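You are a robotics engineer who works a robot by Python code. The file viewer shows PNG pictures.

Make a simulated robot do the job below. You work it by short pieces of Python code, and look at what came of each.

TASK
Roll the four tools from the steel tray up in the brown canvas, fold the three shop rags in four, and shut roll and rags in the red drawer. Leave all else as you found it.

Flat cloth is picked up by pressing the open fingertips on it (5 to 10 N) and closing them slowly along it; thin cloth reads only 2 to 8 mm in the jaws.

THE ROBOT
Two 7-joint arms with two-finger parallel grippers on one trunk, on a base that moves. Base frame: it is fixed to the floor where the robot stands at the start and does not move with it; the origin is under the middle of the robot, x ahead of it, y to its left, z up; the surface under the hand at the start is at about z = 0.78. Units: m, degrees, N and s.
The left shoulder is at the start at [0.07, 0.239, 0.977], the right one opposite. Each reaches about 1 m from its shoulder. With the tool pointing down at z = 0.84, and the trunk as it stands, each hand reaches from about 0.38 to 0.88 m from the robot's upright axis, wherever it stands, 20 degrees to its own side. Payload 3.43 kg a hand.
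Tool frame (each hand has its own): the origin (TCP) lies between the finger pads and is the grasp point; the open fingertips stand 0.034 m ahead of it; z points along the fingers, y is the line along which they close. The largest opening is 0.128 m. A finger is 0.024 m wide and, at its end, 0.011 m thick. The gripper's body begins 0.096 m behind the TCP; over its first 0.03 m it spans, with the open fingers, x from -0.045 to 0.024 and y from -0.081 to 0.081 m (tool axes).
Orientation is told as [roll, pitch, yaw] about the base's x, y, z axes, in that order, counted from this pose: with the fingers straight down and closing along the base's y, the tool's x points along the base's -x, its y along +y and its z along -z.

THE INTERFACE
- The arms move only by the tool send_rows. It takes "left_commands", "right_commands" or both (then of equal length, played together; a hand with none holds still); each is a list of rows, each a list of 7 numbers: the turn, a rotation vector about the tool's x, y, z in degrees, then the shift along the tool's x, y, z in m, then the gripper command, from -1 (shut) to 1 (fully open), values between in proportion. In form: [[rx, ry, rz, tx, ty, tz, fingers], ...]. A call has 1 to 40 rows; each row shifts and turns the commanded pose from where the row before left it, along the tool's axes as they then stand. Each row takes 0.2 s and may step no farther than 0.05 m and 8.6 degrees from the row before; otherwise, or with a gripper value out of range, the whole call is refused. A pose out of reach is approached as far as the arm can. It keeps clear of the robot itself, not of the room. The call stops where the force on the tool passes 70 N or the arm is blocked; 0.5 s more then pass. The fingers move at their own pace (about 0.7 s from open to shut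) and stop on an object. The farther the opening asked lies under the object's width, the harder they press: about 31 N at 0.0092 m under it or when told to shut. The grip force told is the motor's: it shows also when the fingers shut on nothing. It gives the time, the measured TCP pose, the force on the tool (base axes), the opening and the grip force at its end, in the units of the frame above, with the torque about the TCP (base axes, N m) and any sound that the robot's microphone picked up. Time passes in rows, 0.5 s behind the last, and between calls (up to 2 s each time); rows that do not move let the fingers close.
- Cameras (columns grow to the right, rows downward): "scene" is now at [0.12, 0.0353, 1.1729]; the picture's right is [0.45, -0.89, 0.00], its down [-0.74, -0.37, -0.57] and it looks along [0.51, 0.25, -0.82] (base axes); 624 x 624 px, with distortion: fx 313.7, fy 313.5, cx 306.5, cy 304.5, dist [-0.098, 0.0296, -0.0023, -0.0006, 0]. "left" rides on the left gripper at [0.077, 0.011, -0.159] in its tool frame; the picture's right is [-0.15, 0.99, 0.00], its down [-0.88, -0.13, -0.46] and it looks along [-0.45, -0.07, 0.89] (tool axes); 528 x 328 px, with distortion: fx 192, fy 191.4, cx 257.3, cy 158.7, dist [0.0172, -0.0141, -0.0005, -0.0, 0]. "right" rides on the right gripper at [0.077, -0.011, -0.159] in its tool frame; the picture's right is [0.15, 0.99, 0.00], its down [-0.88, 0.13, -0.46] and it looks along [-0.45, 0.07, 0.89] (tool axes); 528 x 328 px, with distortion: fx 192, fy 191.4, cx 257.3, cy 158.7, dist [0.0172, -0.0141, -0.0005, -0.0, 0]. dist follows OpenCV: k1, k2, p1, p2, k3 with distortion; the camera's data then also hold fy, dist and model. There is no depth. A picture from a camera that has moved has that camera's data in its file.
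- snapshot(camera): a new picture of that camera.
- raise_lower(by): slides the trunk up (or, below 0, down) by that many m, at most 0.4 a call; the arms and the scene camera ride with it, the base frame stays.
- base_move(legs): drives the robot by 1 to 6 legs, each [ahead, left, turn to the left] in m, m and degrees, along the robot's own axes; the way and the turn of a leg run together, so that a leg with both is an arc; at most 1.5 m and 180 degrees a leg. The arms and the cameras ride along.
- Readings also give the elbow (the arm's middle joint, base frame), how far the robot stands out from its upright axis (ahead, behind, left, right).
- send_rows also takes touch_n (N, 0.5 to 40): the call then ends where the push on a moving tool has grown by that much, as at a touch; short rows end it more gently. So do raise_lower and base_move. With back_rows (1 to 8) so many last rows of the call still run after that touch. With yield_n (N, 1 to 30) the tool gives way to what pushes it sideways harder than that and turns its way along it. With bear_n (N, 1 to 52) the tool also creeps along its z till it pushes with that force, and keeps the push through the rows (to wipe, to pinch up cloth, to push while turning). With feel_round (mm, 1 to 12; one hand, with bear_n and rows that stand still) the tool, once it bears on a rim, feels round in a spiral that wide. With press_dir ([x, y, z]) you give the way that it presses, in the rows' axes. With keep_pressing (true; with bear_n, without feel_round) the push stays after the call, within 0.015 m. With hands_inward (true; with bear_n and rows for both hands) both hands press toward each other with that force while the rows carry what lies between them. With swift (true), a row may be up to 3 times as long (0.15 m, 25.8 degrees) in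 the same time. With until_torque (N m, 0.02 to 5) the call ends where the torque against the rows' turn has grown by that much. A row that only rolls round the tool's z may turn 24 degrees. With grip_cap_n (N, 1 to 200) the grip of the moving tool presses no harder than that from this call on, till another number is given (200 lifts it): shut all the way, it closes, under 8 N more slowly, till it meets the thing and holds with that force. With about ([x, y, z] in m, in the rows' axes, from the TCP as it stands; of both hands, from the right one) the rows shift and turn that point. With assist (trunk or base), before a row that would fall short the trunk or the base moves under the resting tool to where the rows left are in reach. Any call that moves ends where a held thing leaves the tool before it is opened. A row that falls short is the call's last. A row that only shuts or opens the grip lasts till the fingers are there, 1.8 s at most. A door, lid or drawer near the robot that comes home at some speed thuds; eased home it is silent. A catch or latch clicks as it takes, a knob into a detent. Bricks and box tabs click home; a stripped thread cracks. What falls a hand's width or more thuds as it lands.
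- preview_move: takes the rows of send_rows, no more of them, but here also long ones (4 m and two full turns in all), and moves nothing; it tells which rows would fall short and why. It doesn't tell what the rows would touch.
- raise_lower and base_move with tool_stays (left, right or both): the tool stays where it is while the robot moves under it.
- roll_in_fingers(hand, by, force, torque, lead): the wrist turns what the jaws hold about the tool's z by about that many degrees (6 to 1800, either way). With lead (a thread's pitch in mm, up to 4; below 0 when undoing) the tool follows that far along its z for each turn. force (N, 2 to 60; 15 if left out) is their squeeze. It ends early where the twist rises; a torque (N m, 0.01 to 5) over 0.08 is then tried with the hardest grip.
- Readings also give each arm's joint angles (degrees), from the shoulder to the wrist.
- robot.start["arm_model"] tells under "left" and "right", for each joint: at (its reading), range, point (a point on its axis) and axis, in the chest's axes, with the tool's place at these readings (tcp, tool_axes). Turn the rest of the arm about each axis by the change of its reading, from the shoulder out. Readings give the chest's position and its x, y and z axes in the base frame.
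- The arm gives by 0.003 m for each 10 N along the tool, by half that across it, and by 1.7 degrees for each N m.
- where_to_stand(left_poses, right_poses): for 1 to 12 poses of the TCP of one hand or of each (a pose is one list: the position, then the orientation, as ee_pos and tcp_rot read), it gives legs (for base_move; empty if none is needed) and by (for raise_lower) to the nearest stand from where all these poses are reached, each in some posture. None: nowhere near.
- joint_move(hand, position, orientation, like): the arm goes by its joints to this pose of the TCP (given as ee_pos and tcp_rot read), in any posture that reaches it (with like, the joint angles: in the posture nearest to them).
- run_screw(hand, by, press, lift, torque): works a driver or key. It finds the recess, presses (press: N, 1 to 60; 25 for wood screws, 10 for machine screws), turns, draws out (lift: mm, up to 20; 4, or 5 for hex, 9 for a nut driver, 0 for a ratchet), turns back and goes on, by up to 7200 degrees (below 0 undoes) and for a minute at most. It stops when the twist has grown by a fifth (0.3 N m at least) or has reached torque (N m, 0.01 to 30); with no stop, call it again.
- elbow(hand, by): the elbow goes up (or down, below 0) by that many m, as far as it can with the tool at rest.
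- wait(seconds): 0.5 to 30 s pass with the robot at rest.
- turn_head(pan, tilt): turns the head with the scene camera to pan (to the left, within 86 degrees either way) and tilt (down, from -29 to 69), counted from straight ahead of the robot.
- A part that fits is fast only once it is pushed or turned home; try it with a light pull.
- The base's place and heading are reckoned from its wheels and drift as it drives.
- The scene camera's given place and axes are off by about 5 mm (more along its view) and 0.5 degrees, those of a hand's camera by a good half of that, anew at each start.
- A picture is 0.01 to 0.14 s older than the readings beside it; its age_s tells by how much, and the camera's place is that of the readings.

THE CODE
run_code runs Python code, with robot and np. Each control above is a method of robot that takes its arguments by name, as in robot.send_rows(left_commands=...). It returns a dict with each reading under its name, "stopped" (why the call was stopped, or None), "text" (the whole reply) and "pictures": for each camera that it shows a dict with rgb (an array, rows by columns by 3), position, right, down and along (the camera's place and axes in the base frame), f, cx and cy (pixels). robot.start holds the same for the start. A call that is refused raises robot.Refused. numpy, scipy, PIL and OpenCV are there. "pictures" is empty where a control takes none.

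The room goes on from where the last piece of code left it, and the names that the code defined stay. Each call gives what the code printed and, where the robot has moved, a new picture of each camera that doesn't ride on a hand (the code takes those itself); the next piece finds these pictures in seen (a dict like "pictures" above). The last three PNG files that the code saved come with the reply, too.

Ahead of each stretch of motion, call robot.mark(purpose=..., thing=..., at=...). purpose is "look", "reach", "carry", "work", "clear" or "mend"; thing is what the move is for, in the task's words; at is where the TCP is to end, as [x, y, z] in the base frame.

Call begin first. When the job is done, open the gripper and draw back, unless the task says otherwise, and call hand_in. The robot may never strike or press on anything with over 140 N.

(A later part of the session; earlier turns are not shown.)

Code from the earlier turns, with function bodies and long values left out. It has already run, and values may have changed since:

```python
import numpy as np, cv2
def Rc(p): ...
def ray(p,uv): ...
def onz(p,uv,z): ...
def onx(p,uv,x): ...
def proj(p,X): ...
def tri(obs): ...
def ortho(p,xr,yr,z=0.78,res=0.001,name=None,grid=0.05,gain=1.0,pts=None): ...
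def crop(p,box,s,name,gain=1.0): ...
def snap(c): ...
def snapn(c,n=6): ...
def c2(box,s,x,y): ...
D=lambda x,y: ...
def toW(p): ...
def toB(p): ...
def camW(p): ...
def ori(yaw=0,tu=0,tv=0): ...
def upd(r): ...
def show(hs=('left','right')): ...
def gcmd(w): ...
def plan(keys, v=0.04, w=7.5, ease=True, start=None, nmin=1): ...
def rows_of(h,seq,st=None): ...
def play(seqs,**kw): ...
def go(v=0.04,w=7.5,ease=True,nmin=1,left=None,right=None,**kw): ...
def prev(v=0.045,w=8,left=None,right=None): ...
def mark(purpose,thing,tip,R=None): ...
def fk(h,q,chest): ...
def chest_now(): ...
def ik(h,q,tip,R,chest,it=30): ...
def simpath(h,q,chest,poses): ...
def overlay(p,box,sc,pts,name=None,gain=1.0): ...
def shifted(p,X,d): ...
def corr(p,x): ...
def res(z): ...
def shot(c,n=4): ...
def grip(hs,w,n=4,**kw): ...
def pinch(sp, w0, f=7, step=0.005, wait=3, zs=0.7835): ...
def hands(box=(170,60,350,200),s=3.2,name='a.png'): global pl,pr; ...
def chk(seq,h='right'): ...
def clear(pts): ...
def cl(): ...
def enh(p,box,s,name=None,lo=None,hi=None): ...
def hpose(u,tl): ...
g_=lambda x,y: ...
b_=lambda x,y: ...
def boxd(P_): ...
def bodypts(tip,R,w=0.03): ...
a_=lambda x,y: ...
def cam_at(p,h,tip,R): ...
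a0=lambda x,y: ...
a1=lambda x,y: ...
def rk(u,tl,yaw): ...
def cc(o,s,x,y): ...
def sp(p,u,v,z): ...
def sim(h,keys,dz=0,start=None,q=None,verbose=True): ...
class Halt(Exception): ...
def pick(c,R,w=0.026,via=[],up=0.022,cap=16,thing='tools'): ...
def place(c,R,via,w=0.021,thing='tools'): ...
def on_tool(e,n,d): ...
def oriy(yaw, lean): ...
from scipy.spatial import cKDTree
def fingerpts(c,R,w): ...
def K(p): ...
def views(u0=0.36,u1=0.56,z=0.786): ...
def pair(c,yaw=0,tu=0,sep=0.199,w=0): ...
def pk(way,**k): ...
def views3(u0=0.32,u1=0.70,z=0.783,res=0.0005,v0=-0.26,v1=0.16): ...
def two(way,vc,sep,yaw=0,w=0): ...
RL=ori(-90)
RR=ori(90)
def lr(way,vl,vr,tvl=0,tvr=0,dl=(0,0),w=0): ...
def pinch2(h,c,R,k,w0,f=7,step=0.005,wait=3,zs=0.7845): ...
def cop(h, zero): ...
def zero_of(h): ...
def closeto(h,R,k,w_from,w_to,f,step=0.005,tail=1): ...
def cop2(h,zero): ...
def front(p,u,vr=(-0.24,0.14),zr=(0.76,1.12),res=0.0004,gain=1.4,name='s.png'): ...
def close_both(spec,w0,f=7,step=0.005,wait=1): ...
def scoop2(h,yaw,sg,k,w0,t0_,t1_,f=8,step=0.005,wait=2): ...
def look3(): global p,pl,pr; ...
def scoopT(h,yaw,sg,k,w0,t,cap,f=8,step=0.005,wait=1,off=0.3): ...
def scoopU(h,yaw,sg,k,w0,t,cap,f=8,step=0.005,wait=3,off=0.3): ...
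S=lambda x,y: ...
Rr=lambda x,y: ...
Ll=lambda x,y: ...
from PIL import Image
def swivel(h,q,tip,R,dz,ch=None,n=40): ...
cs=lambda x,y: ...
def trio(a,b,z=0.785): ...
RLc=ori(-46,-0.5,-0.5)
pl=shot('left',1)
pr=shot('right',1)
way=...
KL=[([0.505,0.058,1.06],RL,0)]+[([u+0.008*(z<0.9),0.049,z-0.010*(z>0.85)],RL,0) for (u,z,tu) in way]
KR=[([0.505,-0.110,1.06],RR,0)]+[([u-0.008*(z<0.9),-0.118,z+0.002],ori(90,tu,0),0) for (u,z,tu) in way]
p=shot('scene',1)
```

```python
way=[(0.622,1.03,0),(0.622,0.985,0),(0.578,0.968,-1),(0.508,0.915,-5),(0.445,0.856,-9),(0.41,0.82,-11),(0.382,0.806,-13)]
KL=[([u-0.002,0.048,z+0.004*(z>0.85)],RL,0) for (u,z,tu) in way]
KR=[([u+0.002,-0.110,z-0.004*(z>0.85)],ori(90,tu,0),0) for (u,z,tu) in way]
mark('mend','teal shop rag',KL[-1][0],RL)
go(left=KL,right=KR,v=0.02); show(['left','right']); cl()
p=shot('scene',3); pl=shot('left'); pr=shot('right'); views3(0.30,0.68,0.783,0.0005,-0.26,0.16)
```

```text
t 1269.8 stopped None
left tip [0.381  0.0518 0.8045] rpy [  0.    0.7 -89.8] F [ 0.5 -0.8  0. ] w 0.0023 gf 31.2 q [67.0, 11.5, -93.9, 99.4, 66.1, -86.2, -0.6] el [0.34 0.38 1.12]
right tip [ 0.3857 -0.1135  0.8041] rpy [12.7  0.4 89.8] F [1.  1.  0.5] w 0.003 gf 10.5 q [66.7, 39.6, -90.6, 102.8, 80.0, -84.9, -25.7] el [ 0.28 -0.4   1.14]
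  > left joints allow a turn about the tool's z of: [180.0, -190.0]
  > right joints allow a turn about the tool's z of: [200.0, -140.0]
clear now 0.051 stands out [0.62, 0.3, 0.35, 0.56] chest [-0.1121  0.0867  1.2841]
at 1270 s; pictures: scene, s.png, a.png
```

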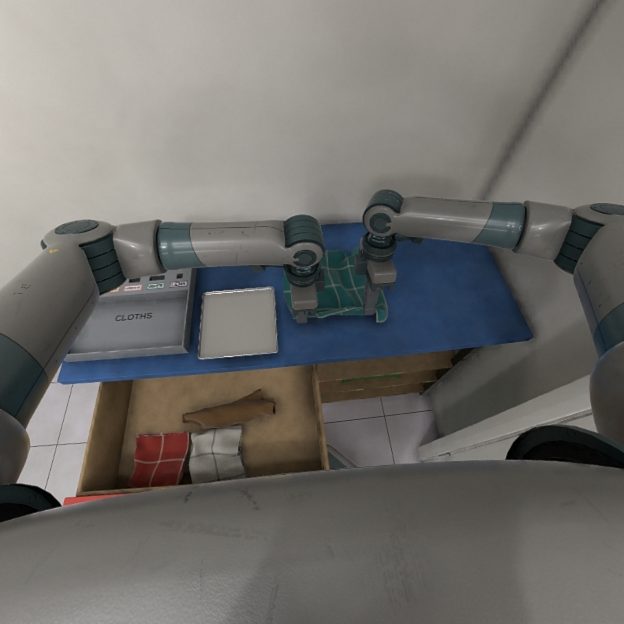

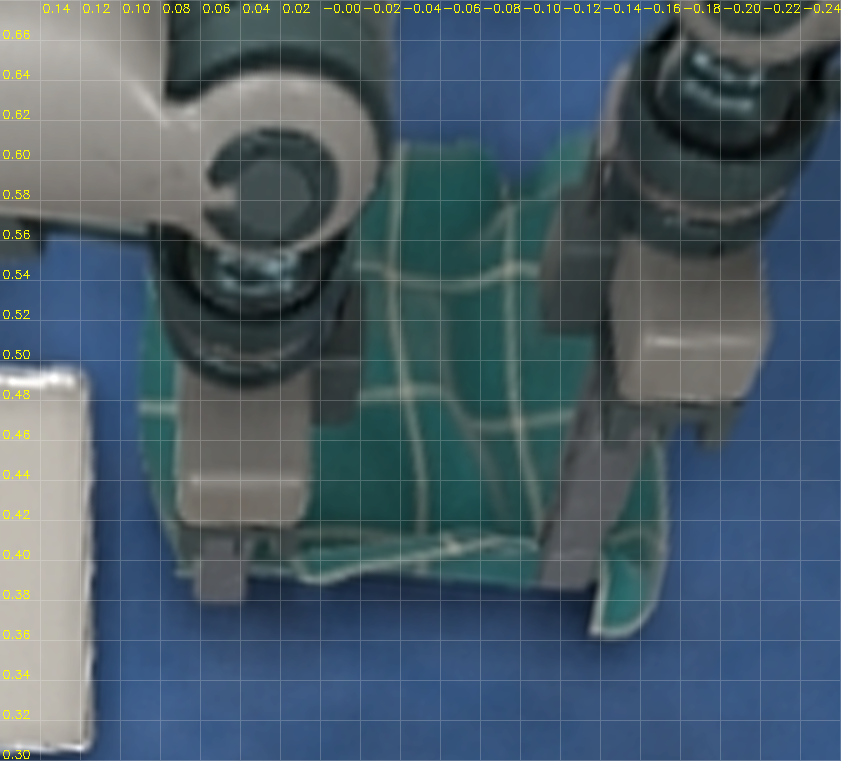

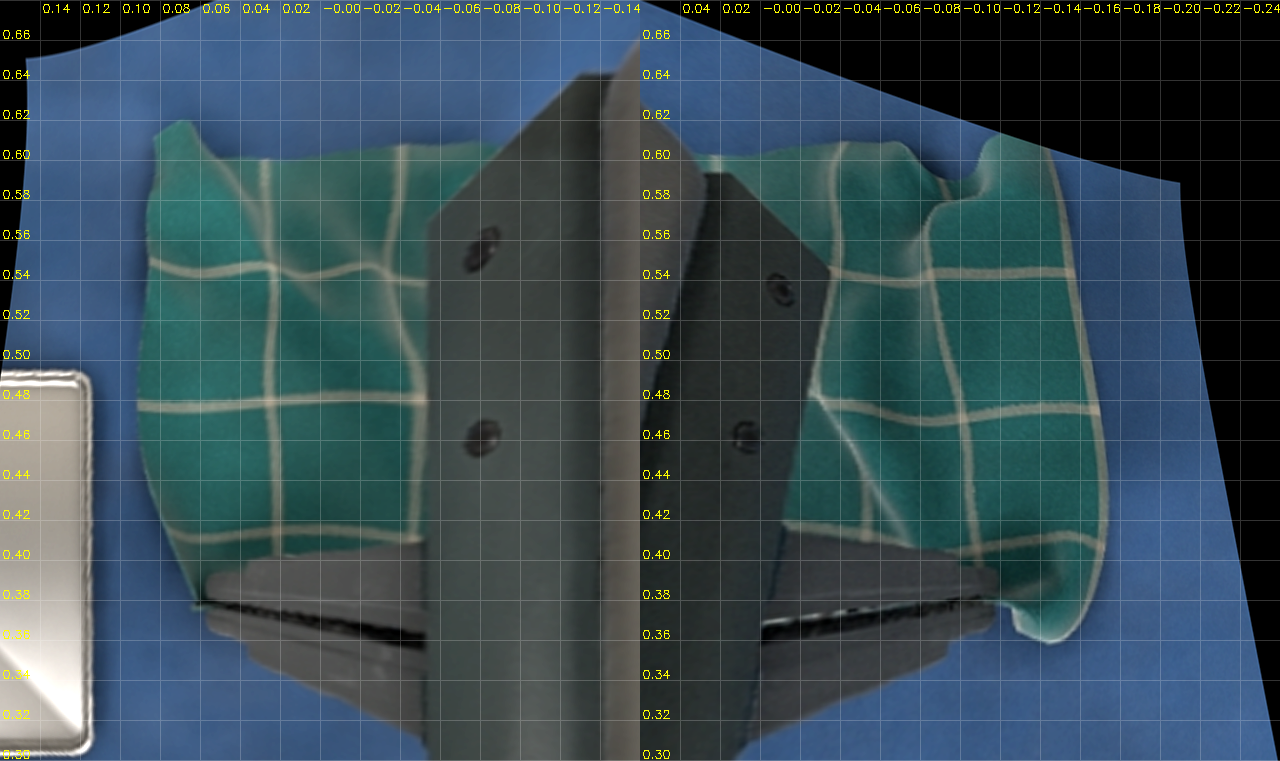

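```python
go(left=[([0.362,0.050,0.797],RL,0.0),([0.353,0.050,0.795],RL,0.022),([0.335,0.052,0.797],RL,0.024)],
   right=[([0.366,-0.111,0.798],ori(90,-15),0.0),([0.357,-0.111,0.796],ori(90,-16),0.022),([0.339,-0.111,0.799],ori(90,-18),0.024)],v=0.009)
cl()
KL=[([0.335,0.055,0.835],RL,0.026),([0.45,0.06,0.86],RL,0.04),([0.57,0.062,0.835],ori(-90,-2),0.045)]
KR=[([0.345,-0.113,0.835],ori(90,-17),0.026),([0.46,-0.122,0.86],ori(90,-8),0.04),([0.578,-0.128,0.835],ori(92,-1.6),0.045)]
mark('reach','teal shop rag',[0.57,0.062,0.785],RL)
go(left=KL,right=KR,v=0.035); show(['left','right']); cl()
p=shot('scene',3); pl=shot('left'); pr=shot('right'); views3(0.29,0.66,0.783,0.0005,-0.24,0.16)
a=ortho(pl,(0.50,0.64),(-0.02,0.12),z=0.782,res=0.00025,grid=0.02,gain=1.5); b=ortho(pr,(0.50,0.64),(-0.19,-0.05),z=0.782,res=0.00025,grid=0.02,gain=1.5)
Image.fromarray(np.hstack([a,b[:a.shape[0]]])).save('b.png')
```

```text
clear now 0.045 stands out [0.6, 0.3, 0.36, 0.56] chest [-0.1123  0.0868  1.2839]
t 1274.7 stopped None
left tip [0.5695 0.0614 0.8347] rpy [ -2.    0.  -90.1] F [0.1 0.1 0.5] w 0.0433 gf 0.0 q [73.1, 3.2, -87.8, 59.2, 76.3, -83.3, -34.0] el [0.36 0.32 1.16]
right tip [ 0.5783 -0.128   0.8351] rpy [ 1.8 -0.2 92.2] F [0.  0.  0.6] w 0.0464 gf 0.1 q [73.0, 30.4, -87.4, 74.2, 78.6, -81.3, -47.5] el [ 0.32 -0.34  1.17]
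  > left joints allow a turn about the tool's z of: [130.0, -210.0]
  > right joints allow a turn about the tool's z of: [220.0, -120.0]
clear now 0.076 stands out [0.77, 0.3, 0.31, 0.5] chest [-0.111   0.0866  1.2843]
at 1275 s; pictures: scene, s.png, a.png, b.png
```

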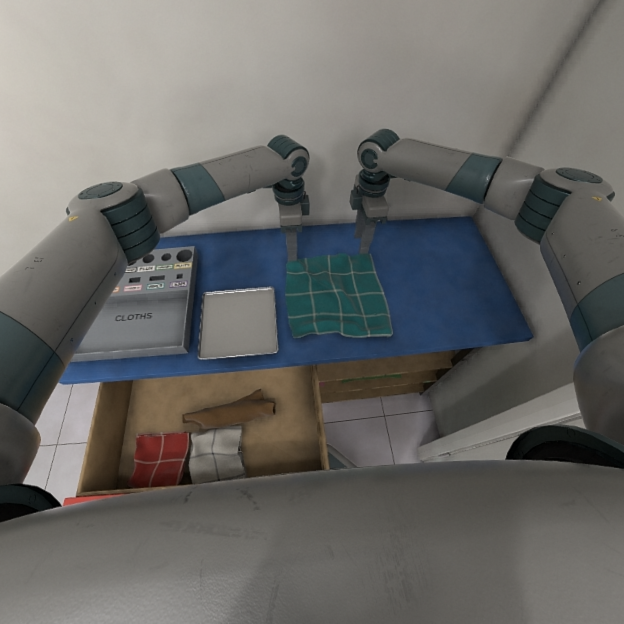

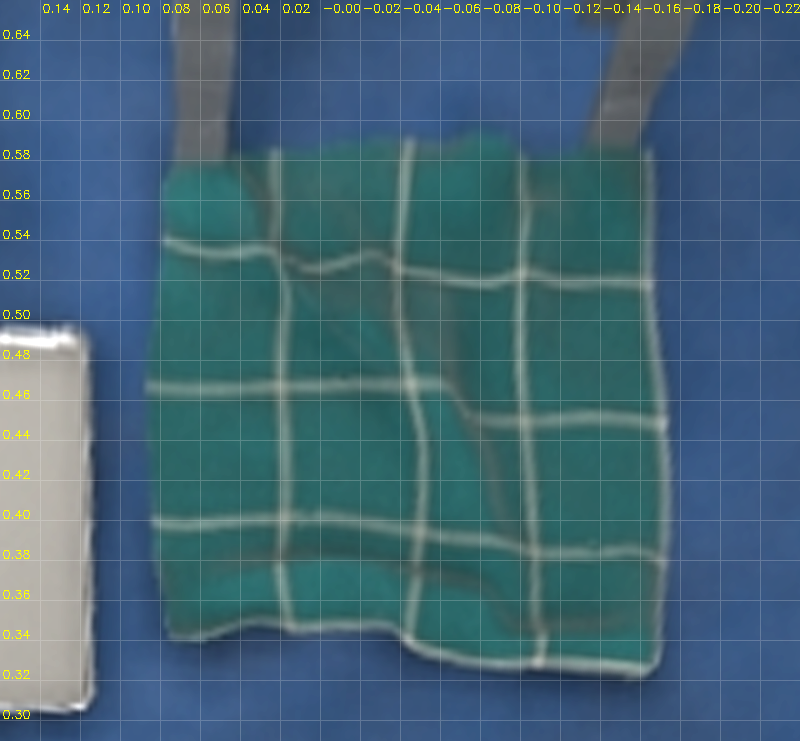

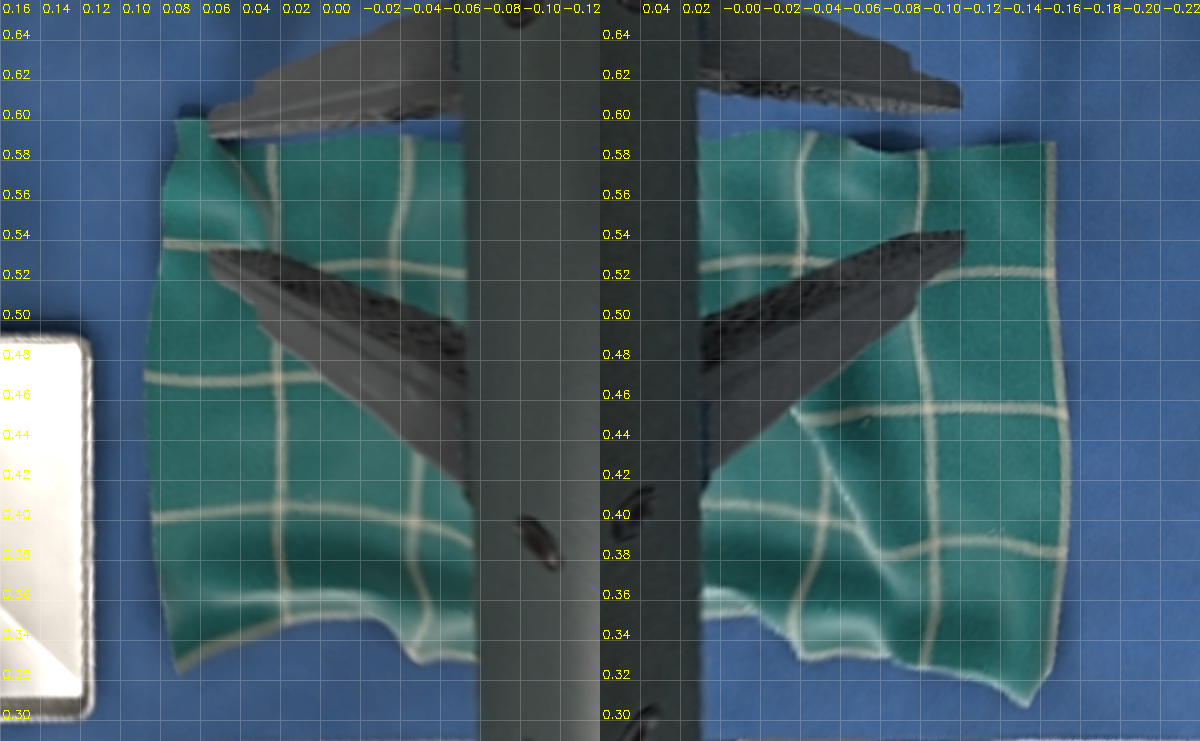

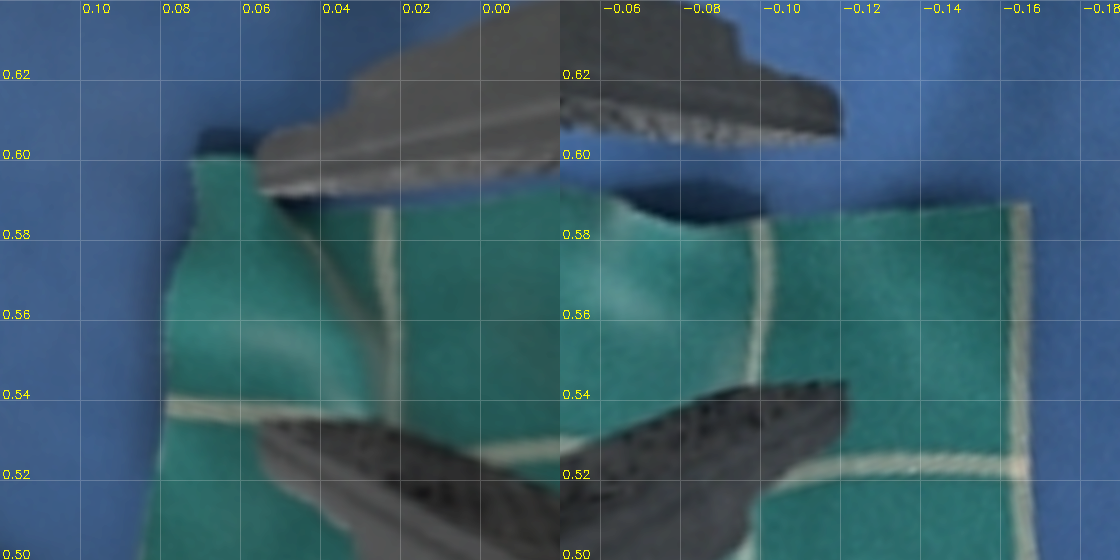

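```python
pl=shot('left',6); crop(pl,(215,75,335,175),9,'a.png',1.7)
p=shot('scene',6); crop(p,(272,235,332,285),16,'s.png',1.7)
pr=shot('right',6); crop(pr,(200,100,300,200),9,'b.png',1.7)
```

```text
at 1275 s; pictures: a.png, s.png, b.png
```

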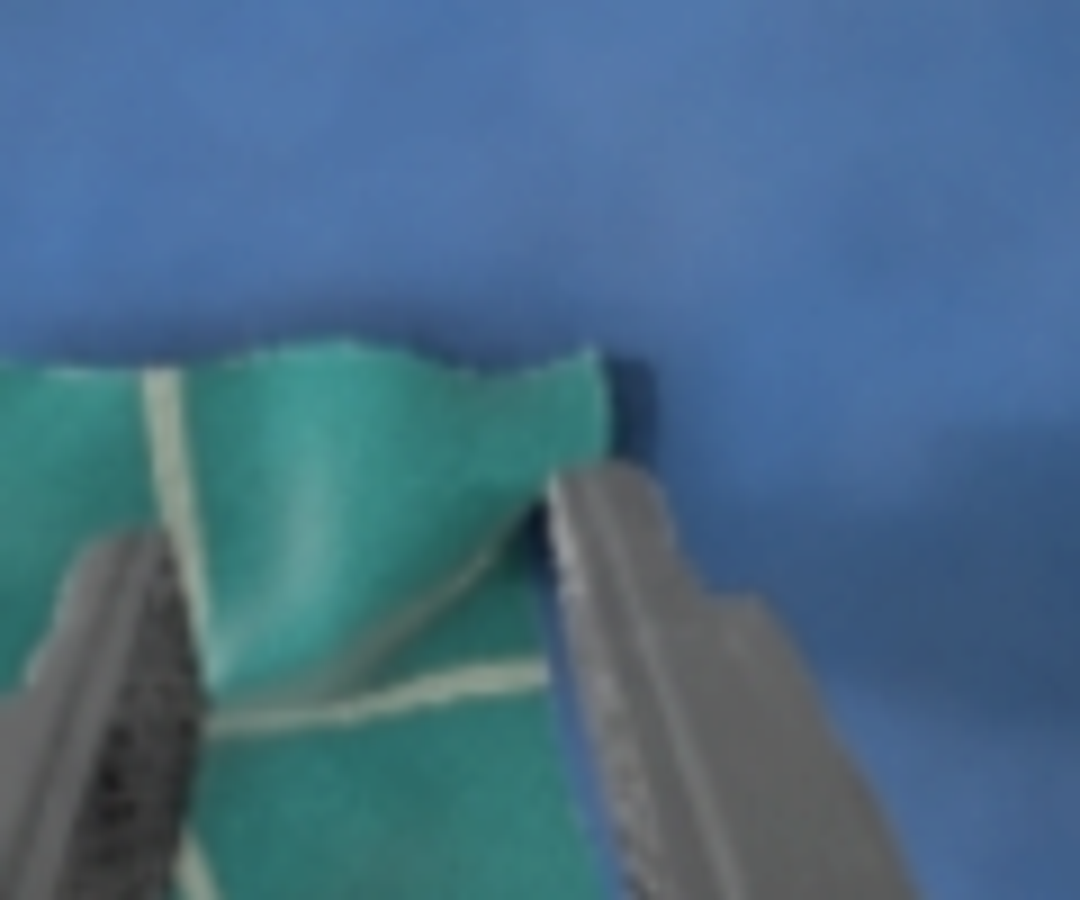

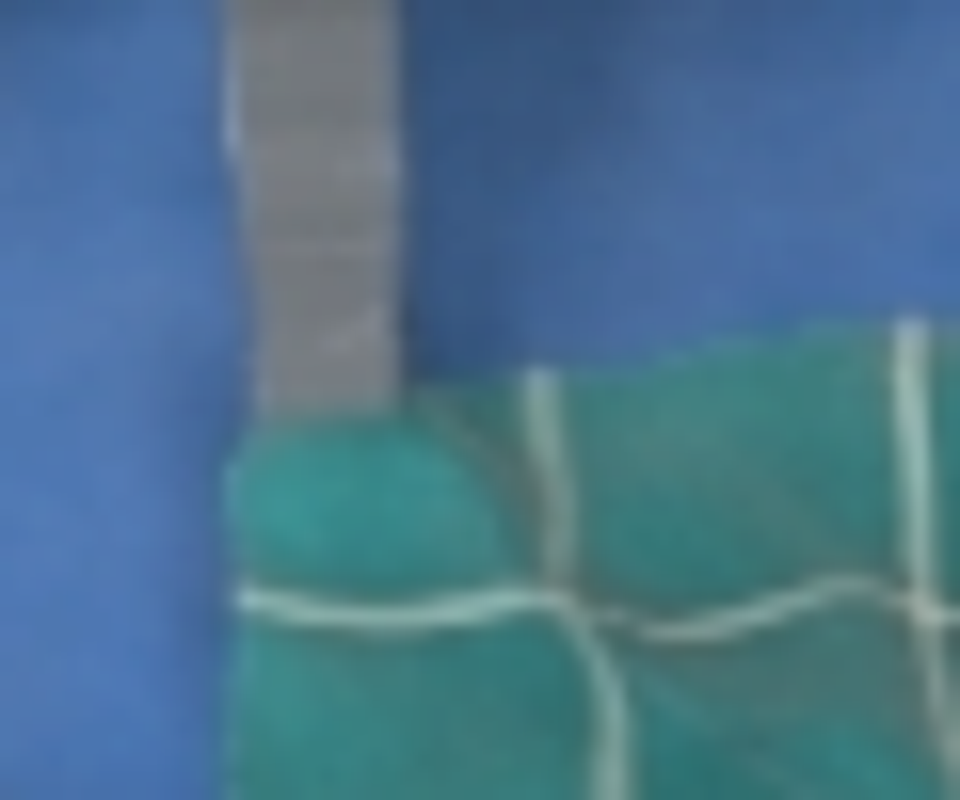

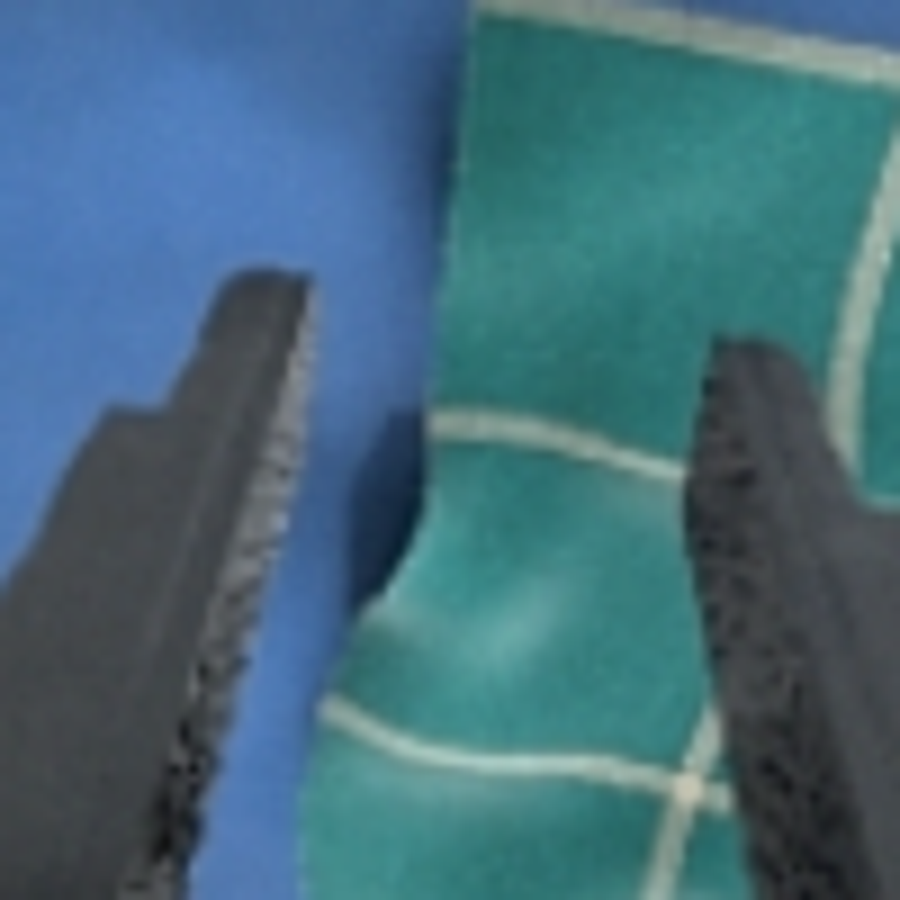

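```python
RLc=ori(-90,-1.8); RRc=ori(92,-1.6)
TL=np.array([0.582,0.063,0.7835]); TR=np.array([0.571,-0.149,0.7835])
mark('reach','teal shop rag',TL,RLc)
go(left=[(TL+[0.001,0,0.028],RLc,0.045),(TL+[0,0,0.006],RLc,0.045)],right=[(TR+[0.001,0.004,0.028],RRc,0.045),(TR+[0,0,0.006],RRc,0.045)],v=0.016)
ZL=zero_of('left'); ZR=zero_of('right')
play({'left':[(TL+[0,0,0.003],RLc,0.045)]+[(TL,RLc,0.045)]*4,'right':[(TR+[0,0,0.003],RRc,0.045)]+[(TR,RRc,0.045)]*4},bear_n=7); show(['left','right'])
print(cop2('left',ZL),cop2('right',ZR))
hands()
a=ortho(pl,(0.50,0.64),(-0.02,0.12),z=0.782,res=0.00025,grid=0.02,gain=1.5); b=ortho(pr,(0.50,0.64),(-0.19,-0.05),z=0.782,res=0.00025,grid=0.02,gain=1.5)
Image.fromarray(np.hstack([a,b[:a.shape[0]]])).save('b.png')
```

```text
t 1277.5 stopped None
left tip [0.5821 0.063  0.7808] rpy [ -1.7   0.  -90.1] F [-0.5  1.6  9.6] w 0.0433 gf 0.0 q [69.2, -0.6, -88.1, 48.2, 74.1, -78.8, -40.5] el [0.35 0.29 1.13]
right tip [ 0.5716 -0.1488  0.7808] rpy [ 1.4 -0.2 91.7] F [1.7 0.3 9.1] w 0.046 gf 0.0 q [68.3, 31.1, -87.6, 71.1, 75.9, -76.7, -50.0] el [ 0.31 -0.34  1.14]
  > left joints allow a turn about the tool's z of: [130.0, -220.0]
  > right joints allow a turn about the tool's z of: [230.0, -120.0]
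(0.0079, array([-0.7,  1.6,  9.7])) (0.015, array([1.3, 0.7, 8.5]))
at 1278 s; pictures: scene, a.png, b.png
```

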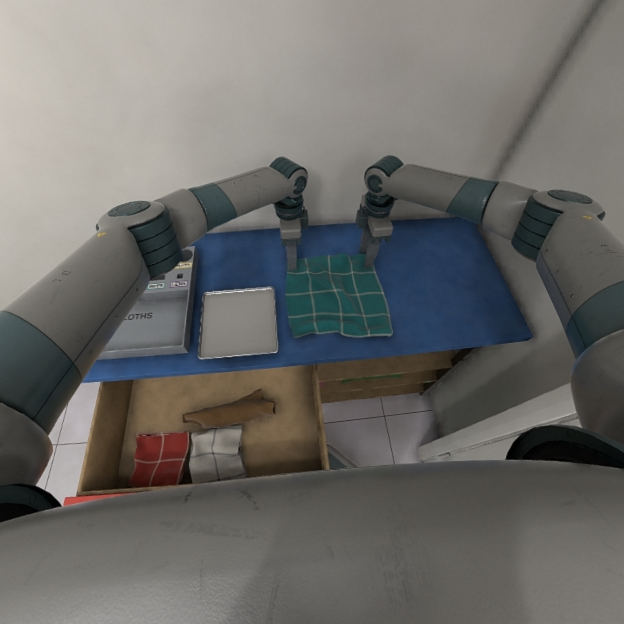

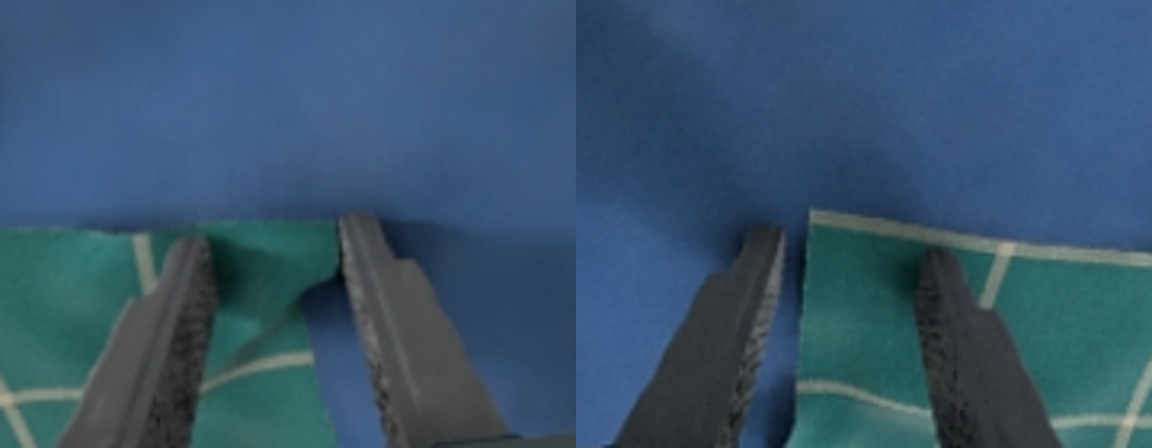

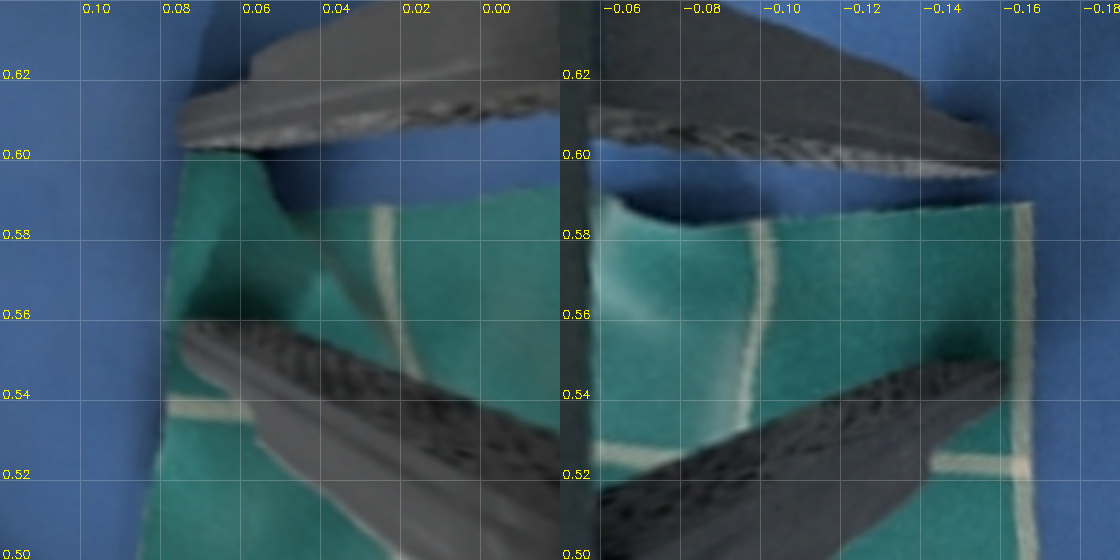

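```python
mark('work','teal shop rag',[0.563,0.063,0.781],RLc)
close_both({'left':(ori(-90,-1.7),-1),'right':(ori(92,-1.9),1)},0.045)
hands()
```

```text
t 1280.3 stopped None
left tip [0.5647 0.0627 0.7812] rpy [ -1.5   0.  -89.7] F [ 4.5 -0.5  7.6] w 0.0095 gf 30.8 q [68.7, 2.1, -88.2, 55.5, 72.8, -79.5, -35.4] el [0.35 0.31 1.13]
right tip [ 0.553  -0.1496  0.7813] rpy [ 1.6  0.  91.9] F [ 4.  -0.5  5.9] w 0.0027 gf 30.2 q [67.8, 33.2, -87.7, 76.3, 75.0, -77.3, -47.1] el [ 0.3  -0.36  1.14]
  > left joints allow a turn about the tool's z of: [130.0, -230.0]
  > right joints allow a turn about the tool's z of: [280.0, -120.0]
at 1280 s; pictures: scene, a.png
```

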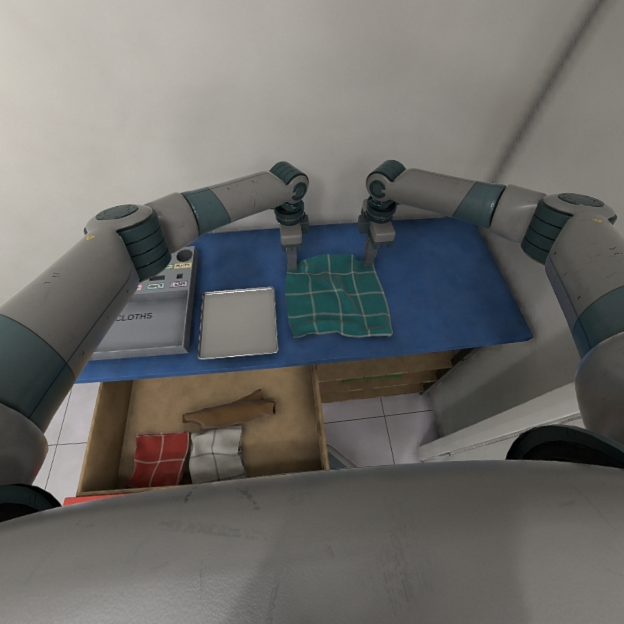

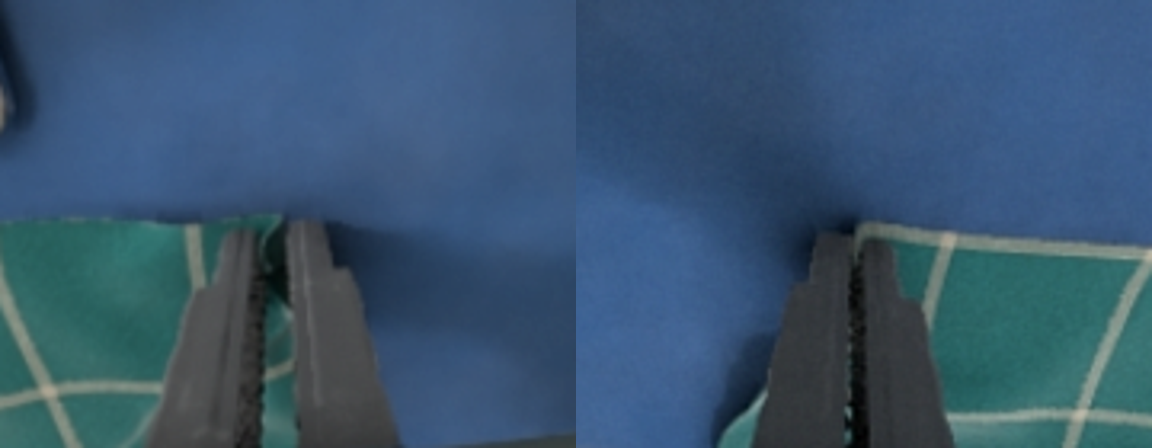

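```python
mark('work','teal shop rag',[0.605,0.068,1.06],RL)
KL=[([0.563,0.063,0.82],ori(-90,-1),0),([0.572,0.065,0.93],RL,0),([0.605,0.068,1.06],RL,0)]
KR=[([0.553,-0.150,0.82],ori(91,-1),0),([0.569,-0.152,0.93],RR,0),([0.605,-0.154,1.06],RR,0)]
go(left=KL,right=KR,v=0.025); show(['left','right']); cl()
p=shot('scene',1); front(p,0.605)
pl=shot('left',1); pr=shot('right',1)
Image.fromarray(np.hstack([overlay(pl,(200,70,320,170),5,None,gain=1.7),overlay(pr,(200,70,320,170),5,None,gain=1.6)])).save('a.png')
```

```text
t 1283.5 stopped None
left tip [0.6036 0.0688 1.0563] rpy [ -0.3   0.  -90. ] F [ 0.1 -0.1 -0.6] w 0.0095 gf 31.0 q [89.2, 3.6, -79.5, 59.6, 84.0, -98.5, -34.9] el [0.38 0.32 1.28]
right tip [ 0.6057 -0.1532  1.0569] rpy [ 0.6  0.3 90.1] F [ 0.  -0.2  0.2] w 0.0027 gf 31.2 q [89.4, 32.5, -81.0, 74.9, 87.2, -98.7, -47.6] el [ 0.33 -0.35  1.28]
  > left joints allow a turn about the tool's z of: [130.0, -210.0]
  > right joints allow a turn about the tool's z of: [220.0, -120.0]
clear now 0.055 stands out [0.79, 0.3, 0.31, 0.52] chest [-0.1108  0.0866  1.2829]
at 1284 s; pictures: scene, s.png, a.png
```

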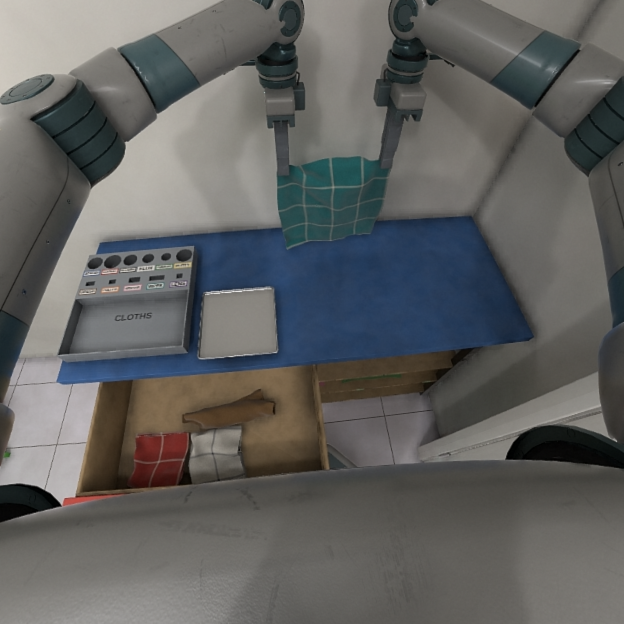

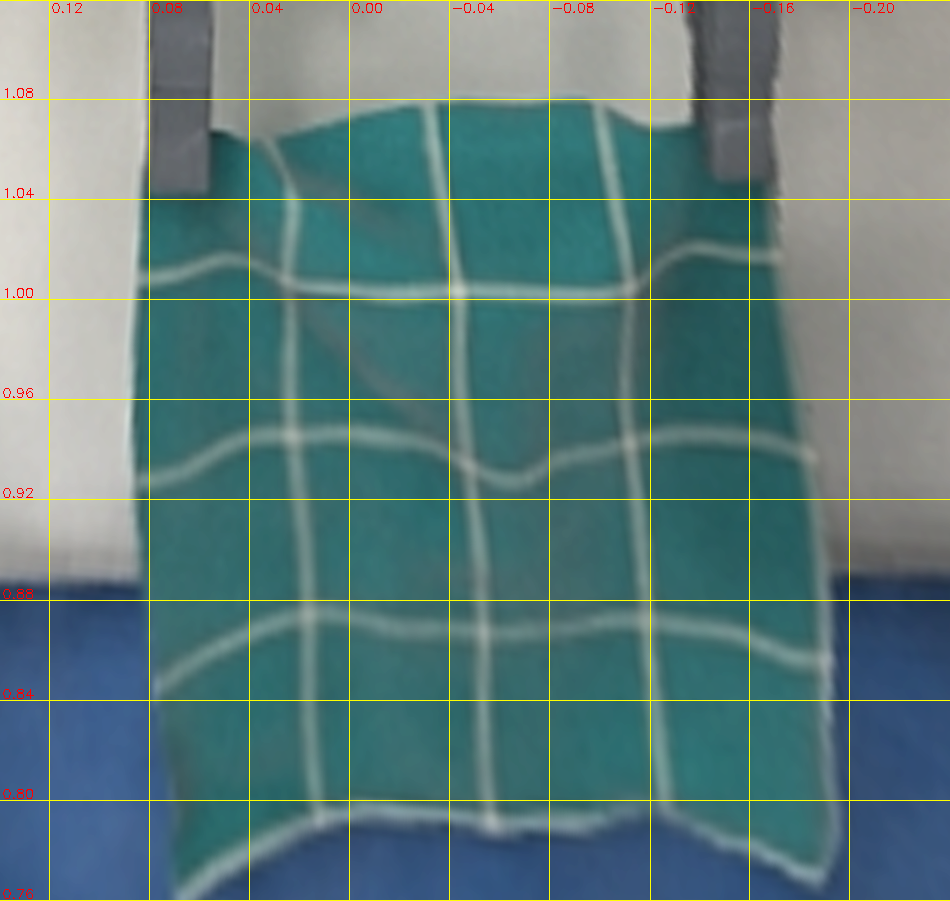

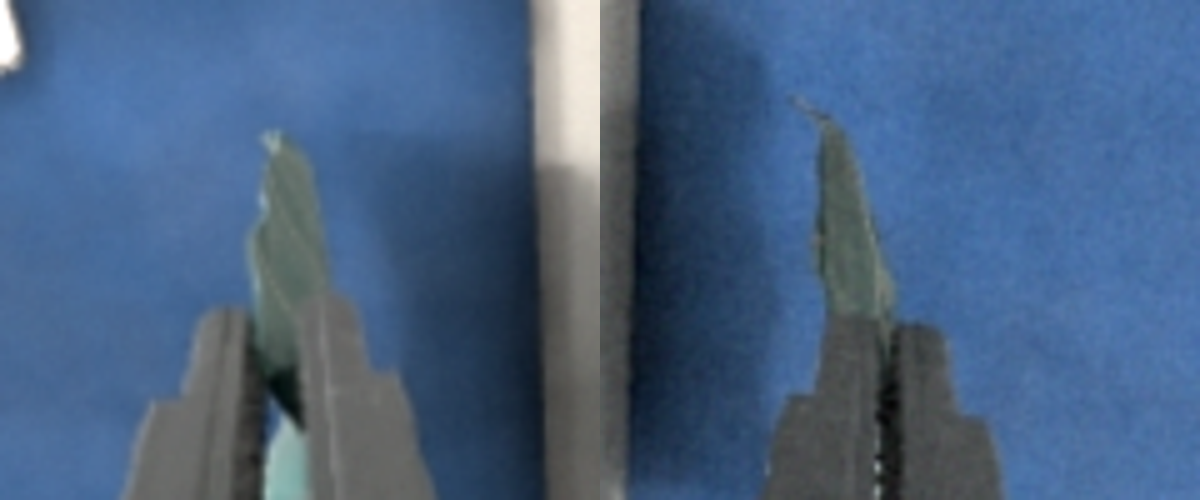

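```python
KK=lr([(0.620,1.045),(0.582,1.021),(0.502,0.955,-2),(0.432,0.892,-7)],0.074,-0.152)
sim('right',KK['right'])
mark('work','teal shop rag',KK['left'][-1][0],RL)
go(v=0.02,**KK); show(['left','right']); cl()
p=shot('scene',3); pl=shot('left'); pr=shot('right'); views3(0.36,0.66,0.782,0.0005,-0.24,0.16)
```

```text
right [ 0.62  -0.152  1.045] clear 0.040 err 0.000 [ 89.  31. -81.  71.  86. -97. -50.] [ 0.34 -0.34  1.28]
right [ 0.582 -0.152  1.021] clear 0.059 err 0.000 [ 86.  35. -82.  82.  86. -96. -44.] [ 0.33 -0.37  1.26]
right [ 0.502 -0.152  0.955] clear 0.047 err 0.000 [ 80.  42. -83.  98.  84. -92. -34.] [ 0.3  -0.41  1.22]
right [ 0.432 -0.152  0.892] clear 0.030 err 0.000 [ 74.  45. -86. 105.  83. -89. -29.] [ 0.27 -0.43  1.19]
t 1287.4 stopped None
left tip [0.4316 0.074  0.8919] rpy [ -6.8  -0.3 -90.1] F [0.5 0.1 0.1] w 0.0091 gf 30.5 q [72.5, 13.5, -84.4, 92.7, 79.6, -93.2, -12.1] el [0.36 0.4  1.16]
right tip [ 0.4321 -0.1517  0.8915] rpy [ 6.8 -0.2 90.3] F [ 0.4 -0.1  0.8] w 0.0027 gf 31.0 q [73.1, 45.0, -85.2, 105.7, 82.3, -89.4, -29.5] el [ 0.27 -0.43  1.19]
  > left joints allow a turn about the tool's z of: [160.0, -190.0]
  > right joints allow a turn about the tool's z of: [200.0, -140.0]
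clear now 0.028 stands out [0.64, 0.3, 0.37, 0.59] chest [-0.1118  0.0867  1.2837]
at 1287 s; pictures: scene, s.png, a.png
```

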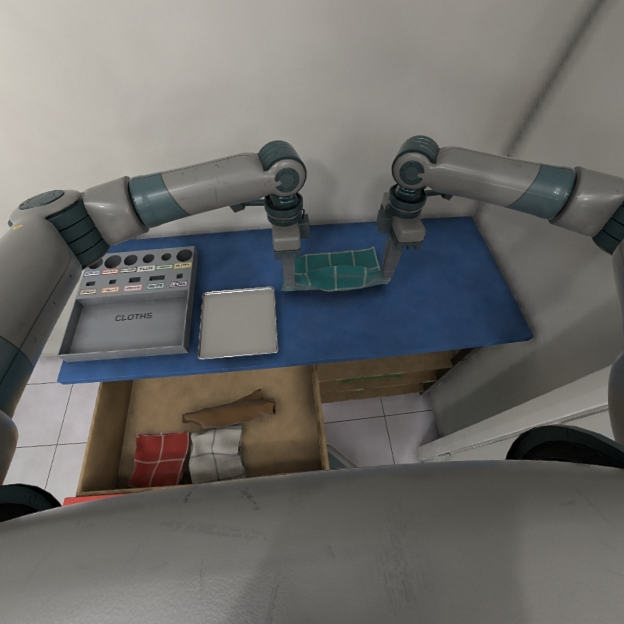

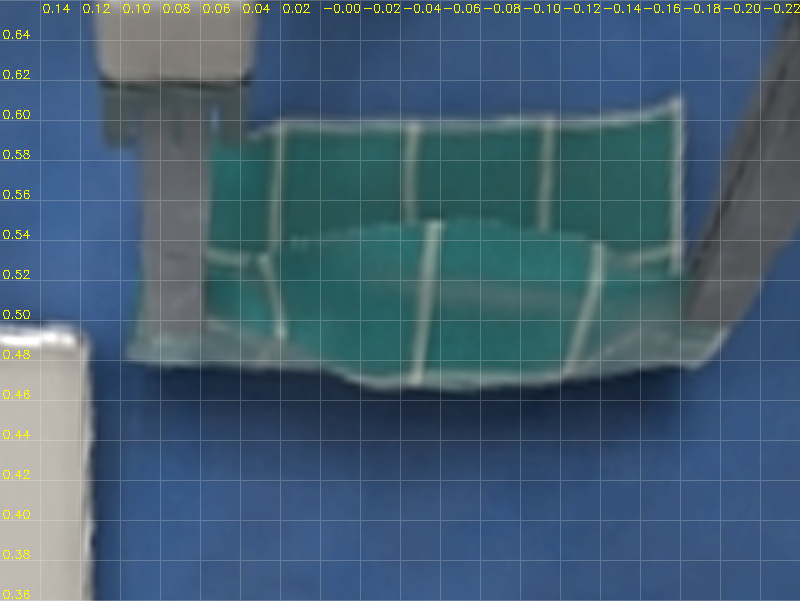

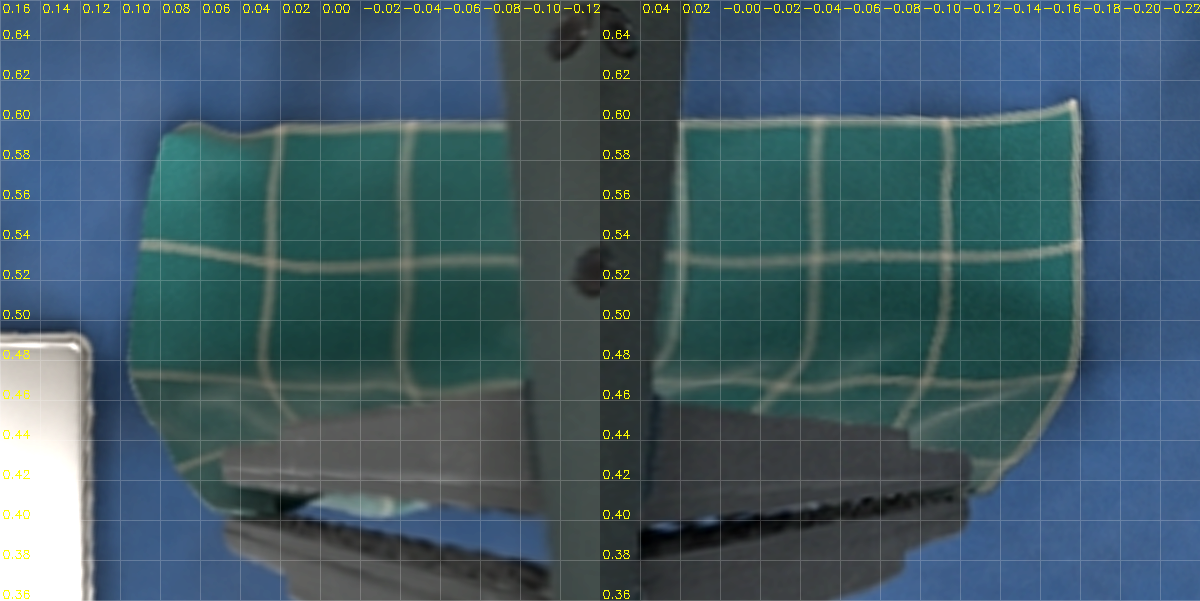

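```python
d=0.012; vl,vr=0.071,-0.157
KK=lr([(0.452+d-0.003,0.890,-4),(0.492+d,0.863,-1),(0.525+d,0.829),(0.543+d,0.803),(0.551+d,0.795)],vl,vr)
mark('work','teal shop rag',KK['left'][-1][0],RL)
go(v=0.016,**KK); show(['left','right']); cl()
p=shot('scene',3); pl=shot('left'); pr=shot('right'); views3(0.42,0.66,0.783,0.0004,-0.22,0.14)
```

```text
t 1290.2 stopped None
left tip [0.5632 0.071  0.7947] rpy [ -0.1   0.  -90. ] F [ 0.1  0.1 -0.3] w 0.0095 gf 30.7 q [69.2, 4.8, -87.6, 61.3, 71.2, -80.6, -32.7] el [0.35 0.33 1.13]
right tip [ 0.5631 -0.1584  0.7952] rpy [ 0.   0.2 89.9] F [ 0.3 -0.2  0.5] w 0.0027 gf 31.2 q [68.7, 34.3, -86.8, 77.3, 74.1, -77.5, -45.2] el [ 0.3  -0.36  1.15]
  > left joints allow a turn about the tool's z of: [140.0, -230.0]
  > right joints allow a turn about the tool's z of: [280.0, -120.0]
clear now 0.082 stands out [0.75, 0.3, 0.32, 0.53] chest [-0.111   0.0865  1.2836]
at 1290 s; pictures: scene, s.png, a.png
```

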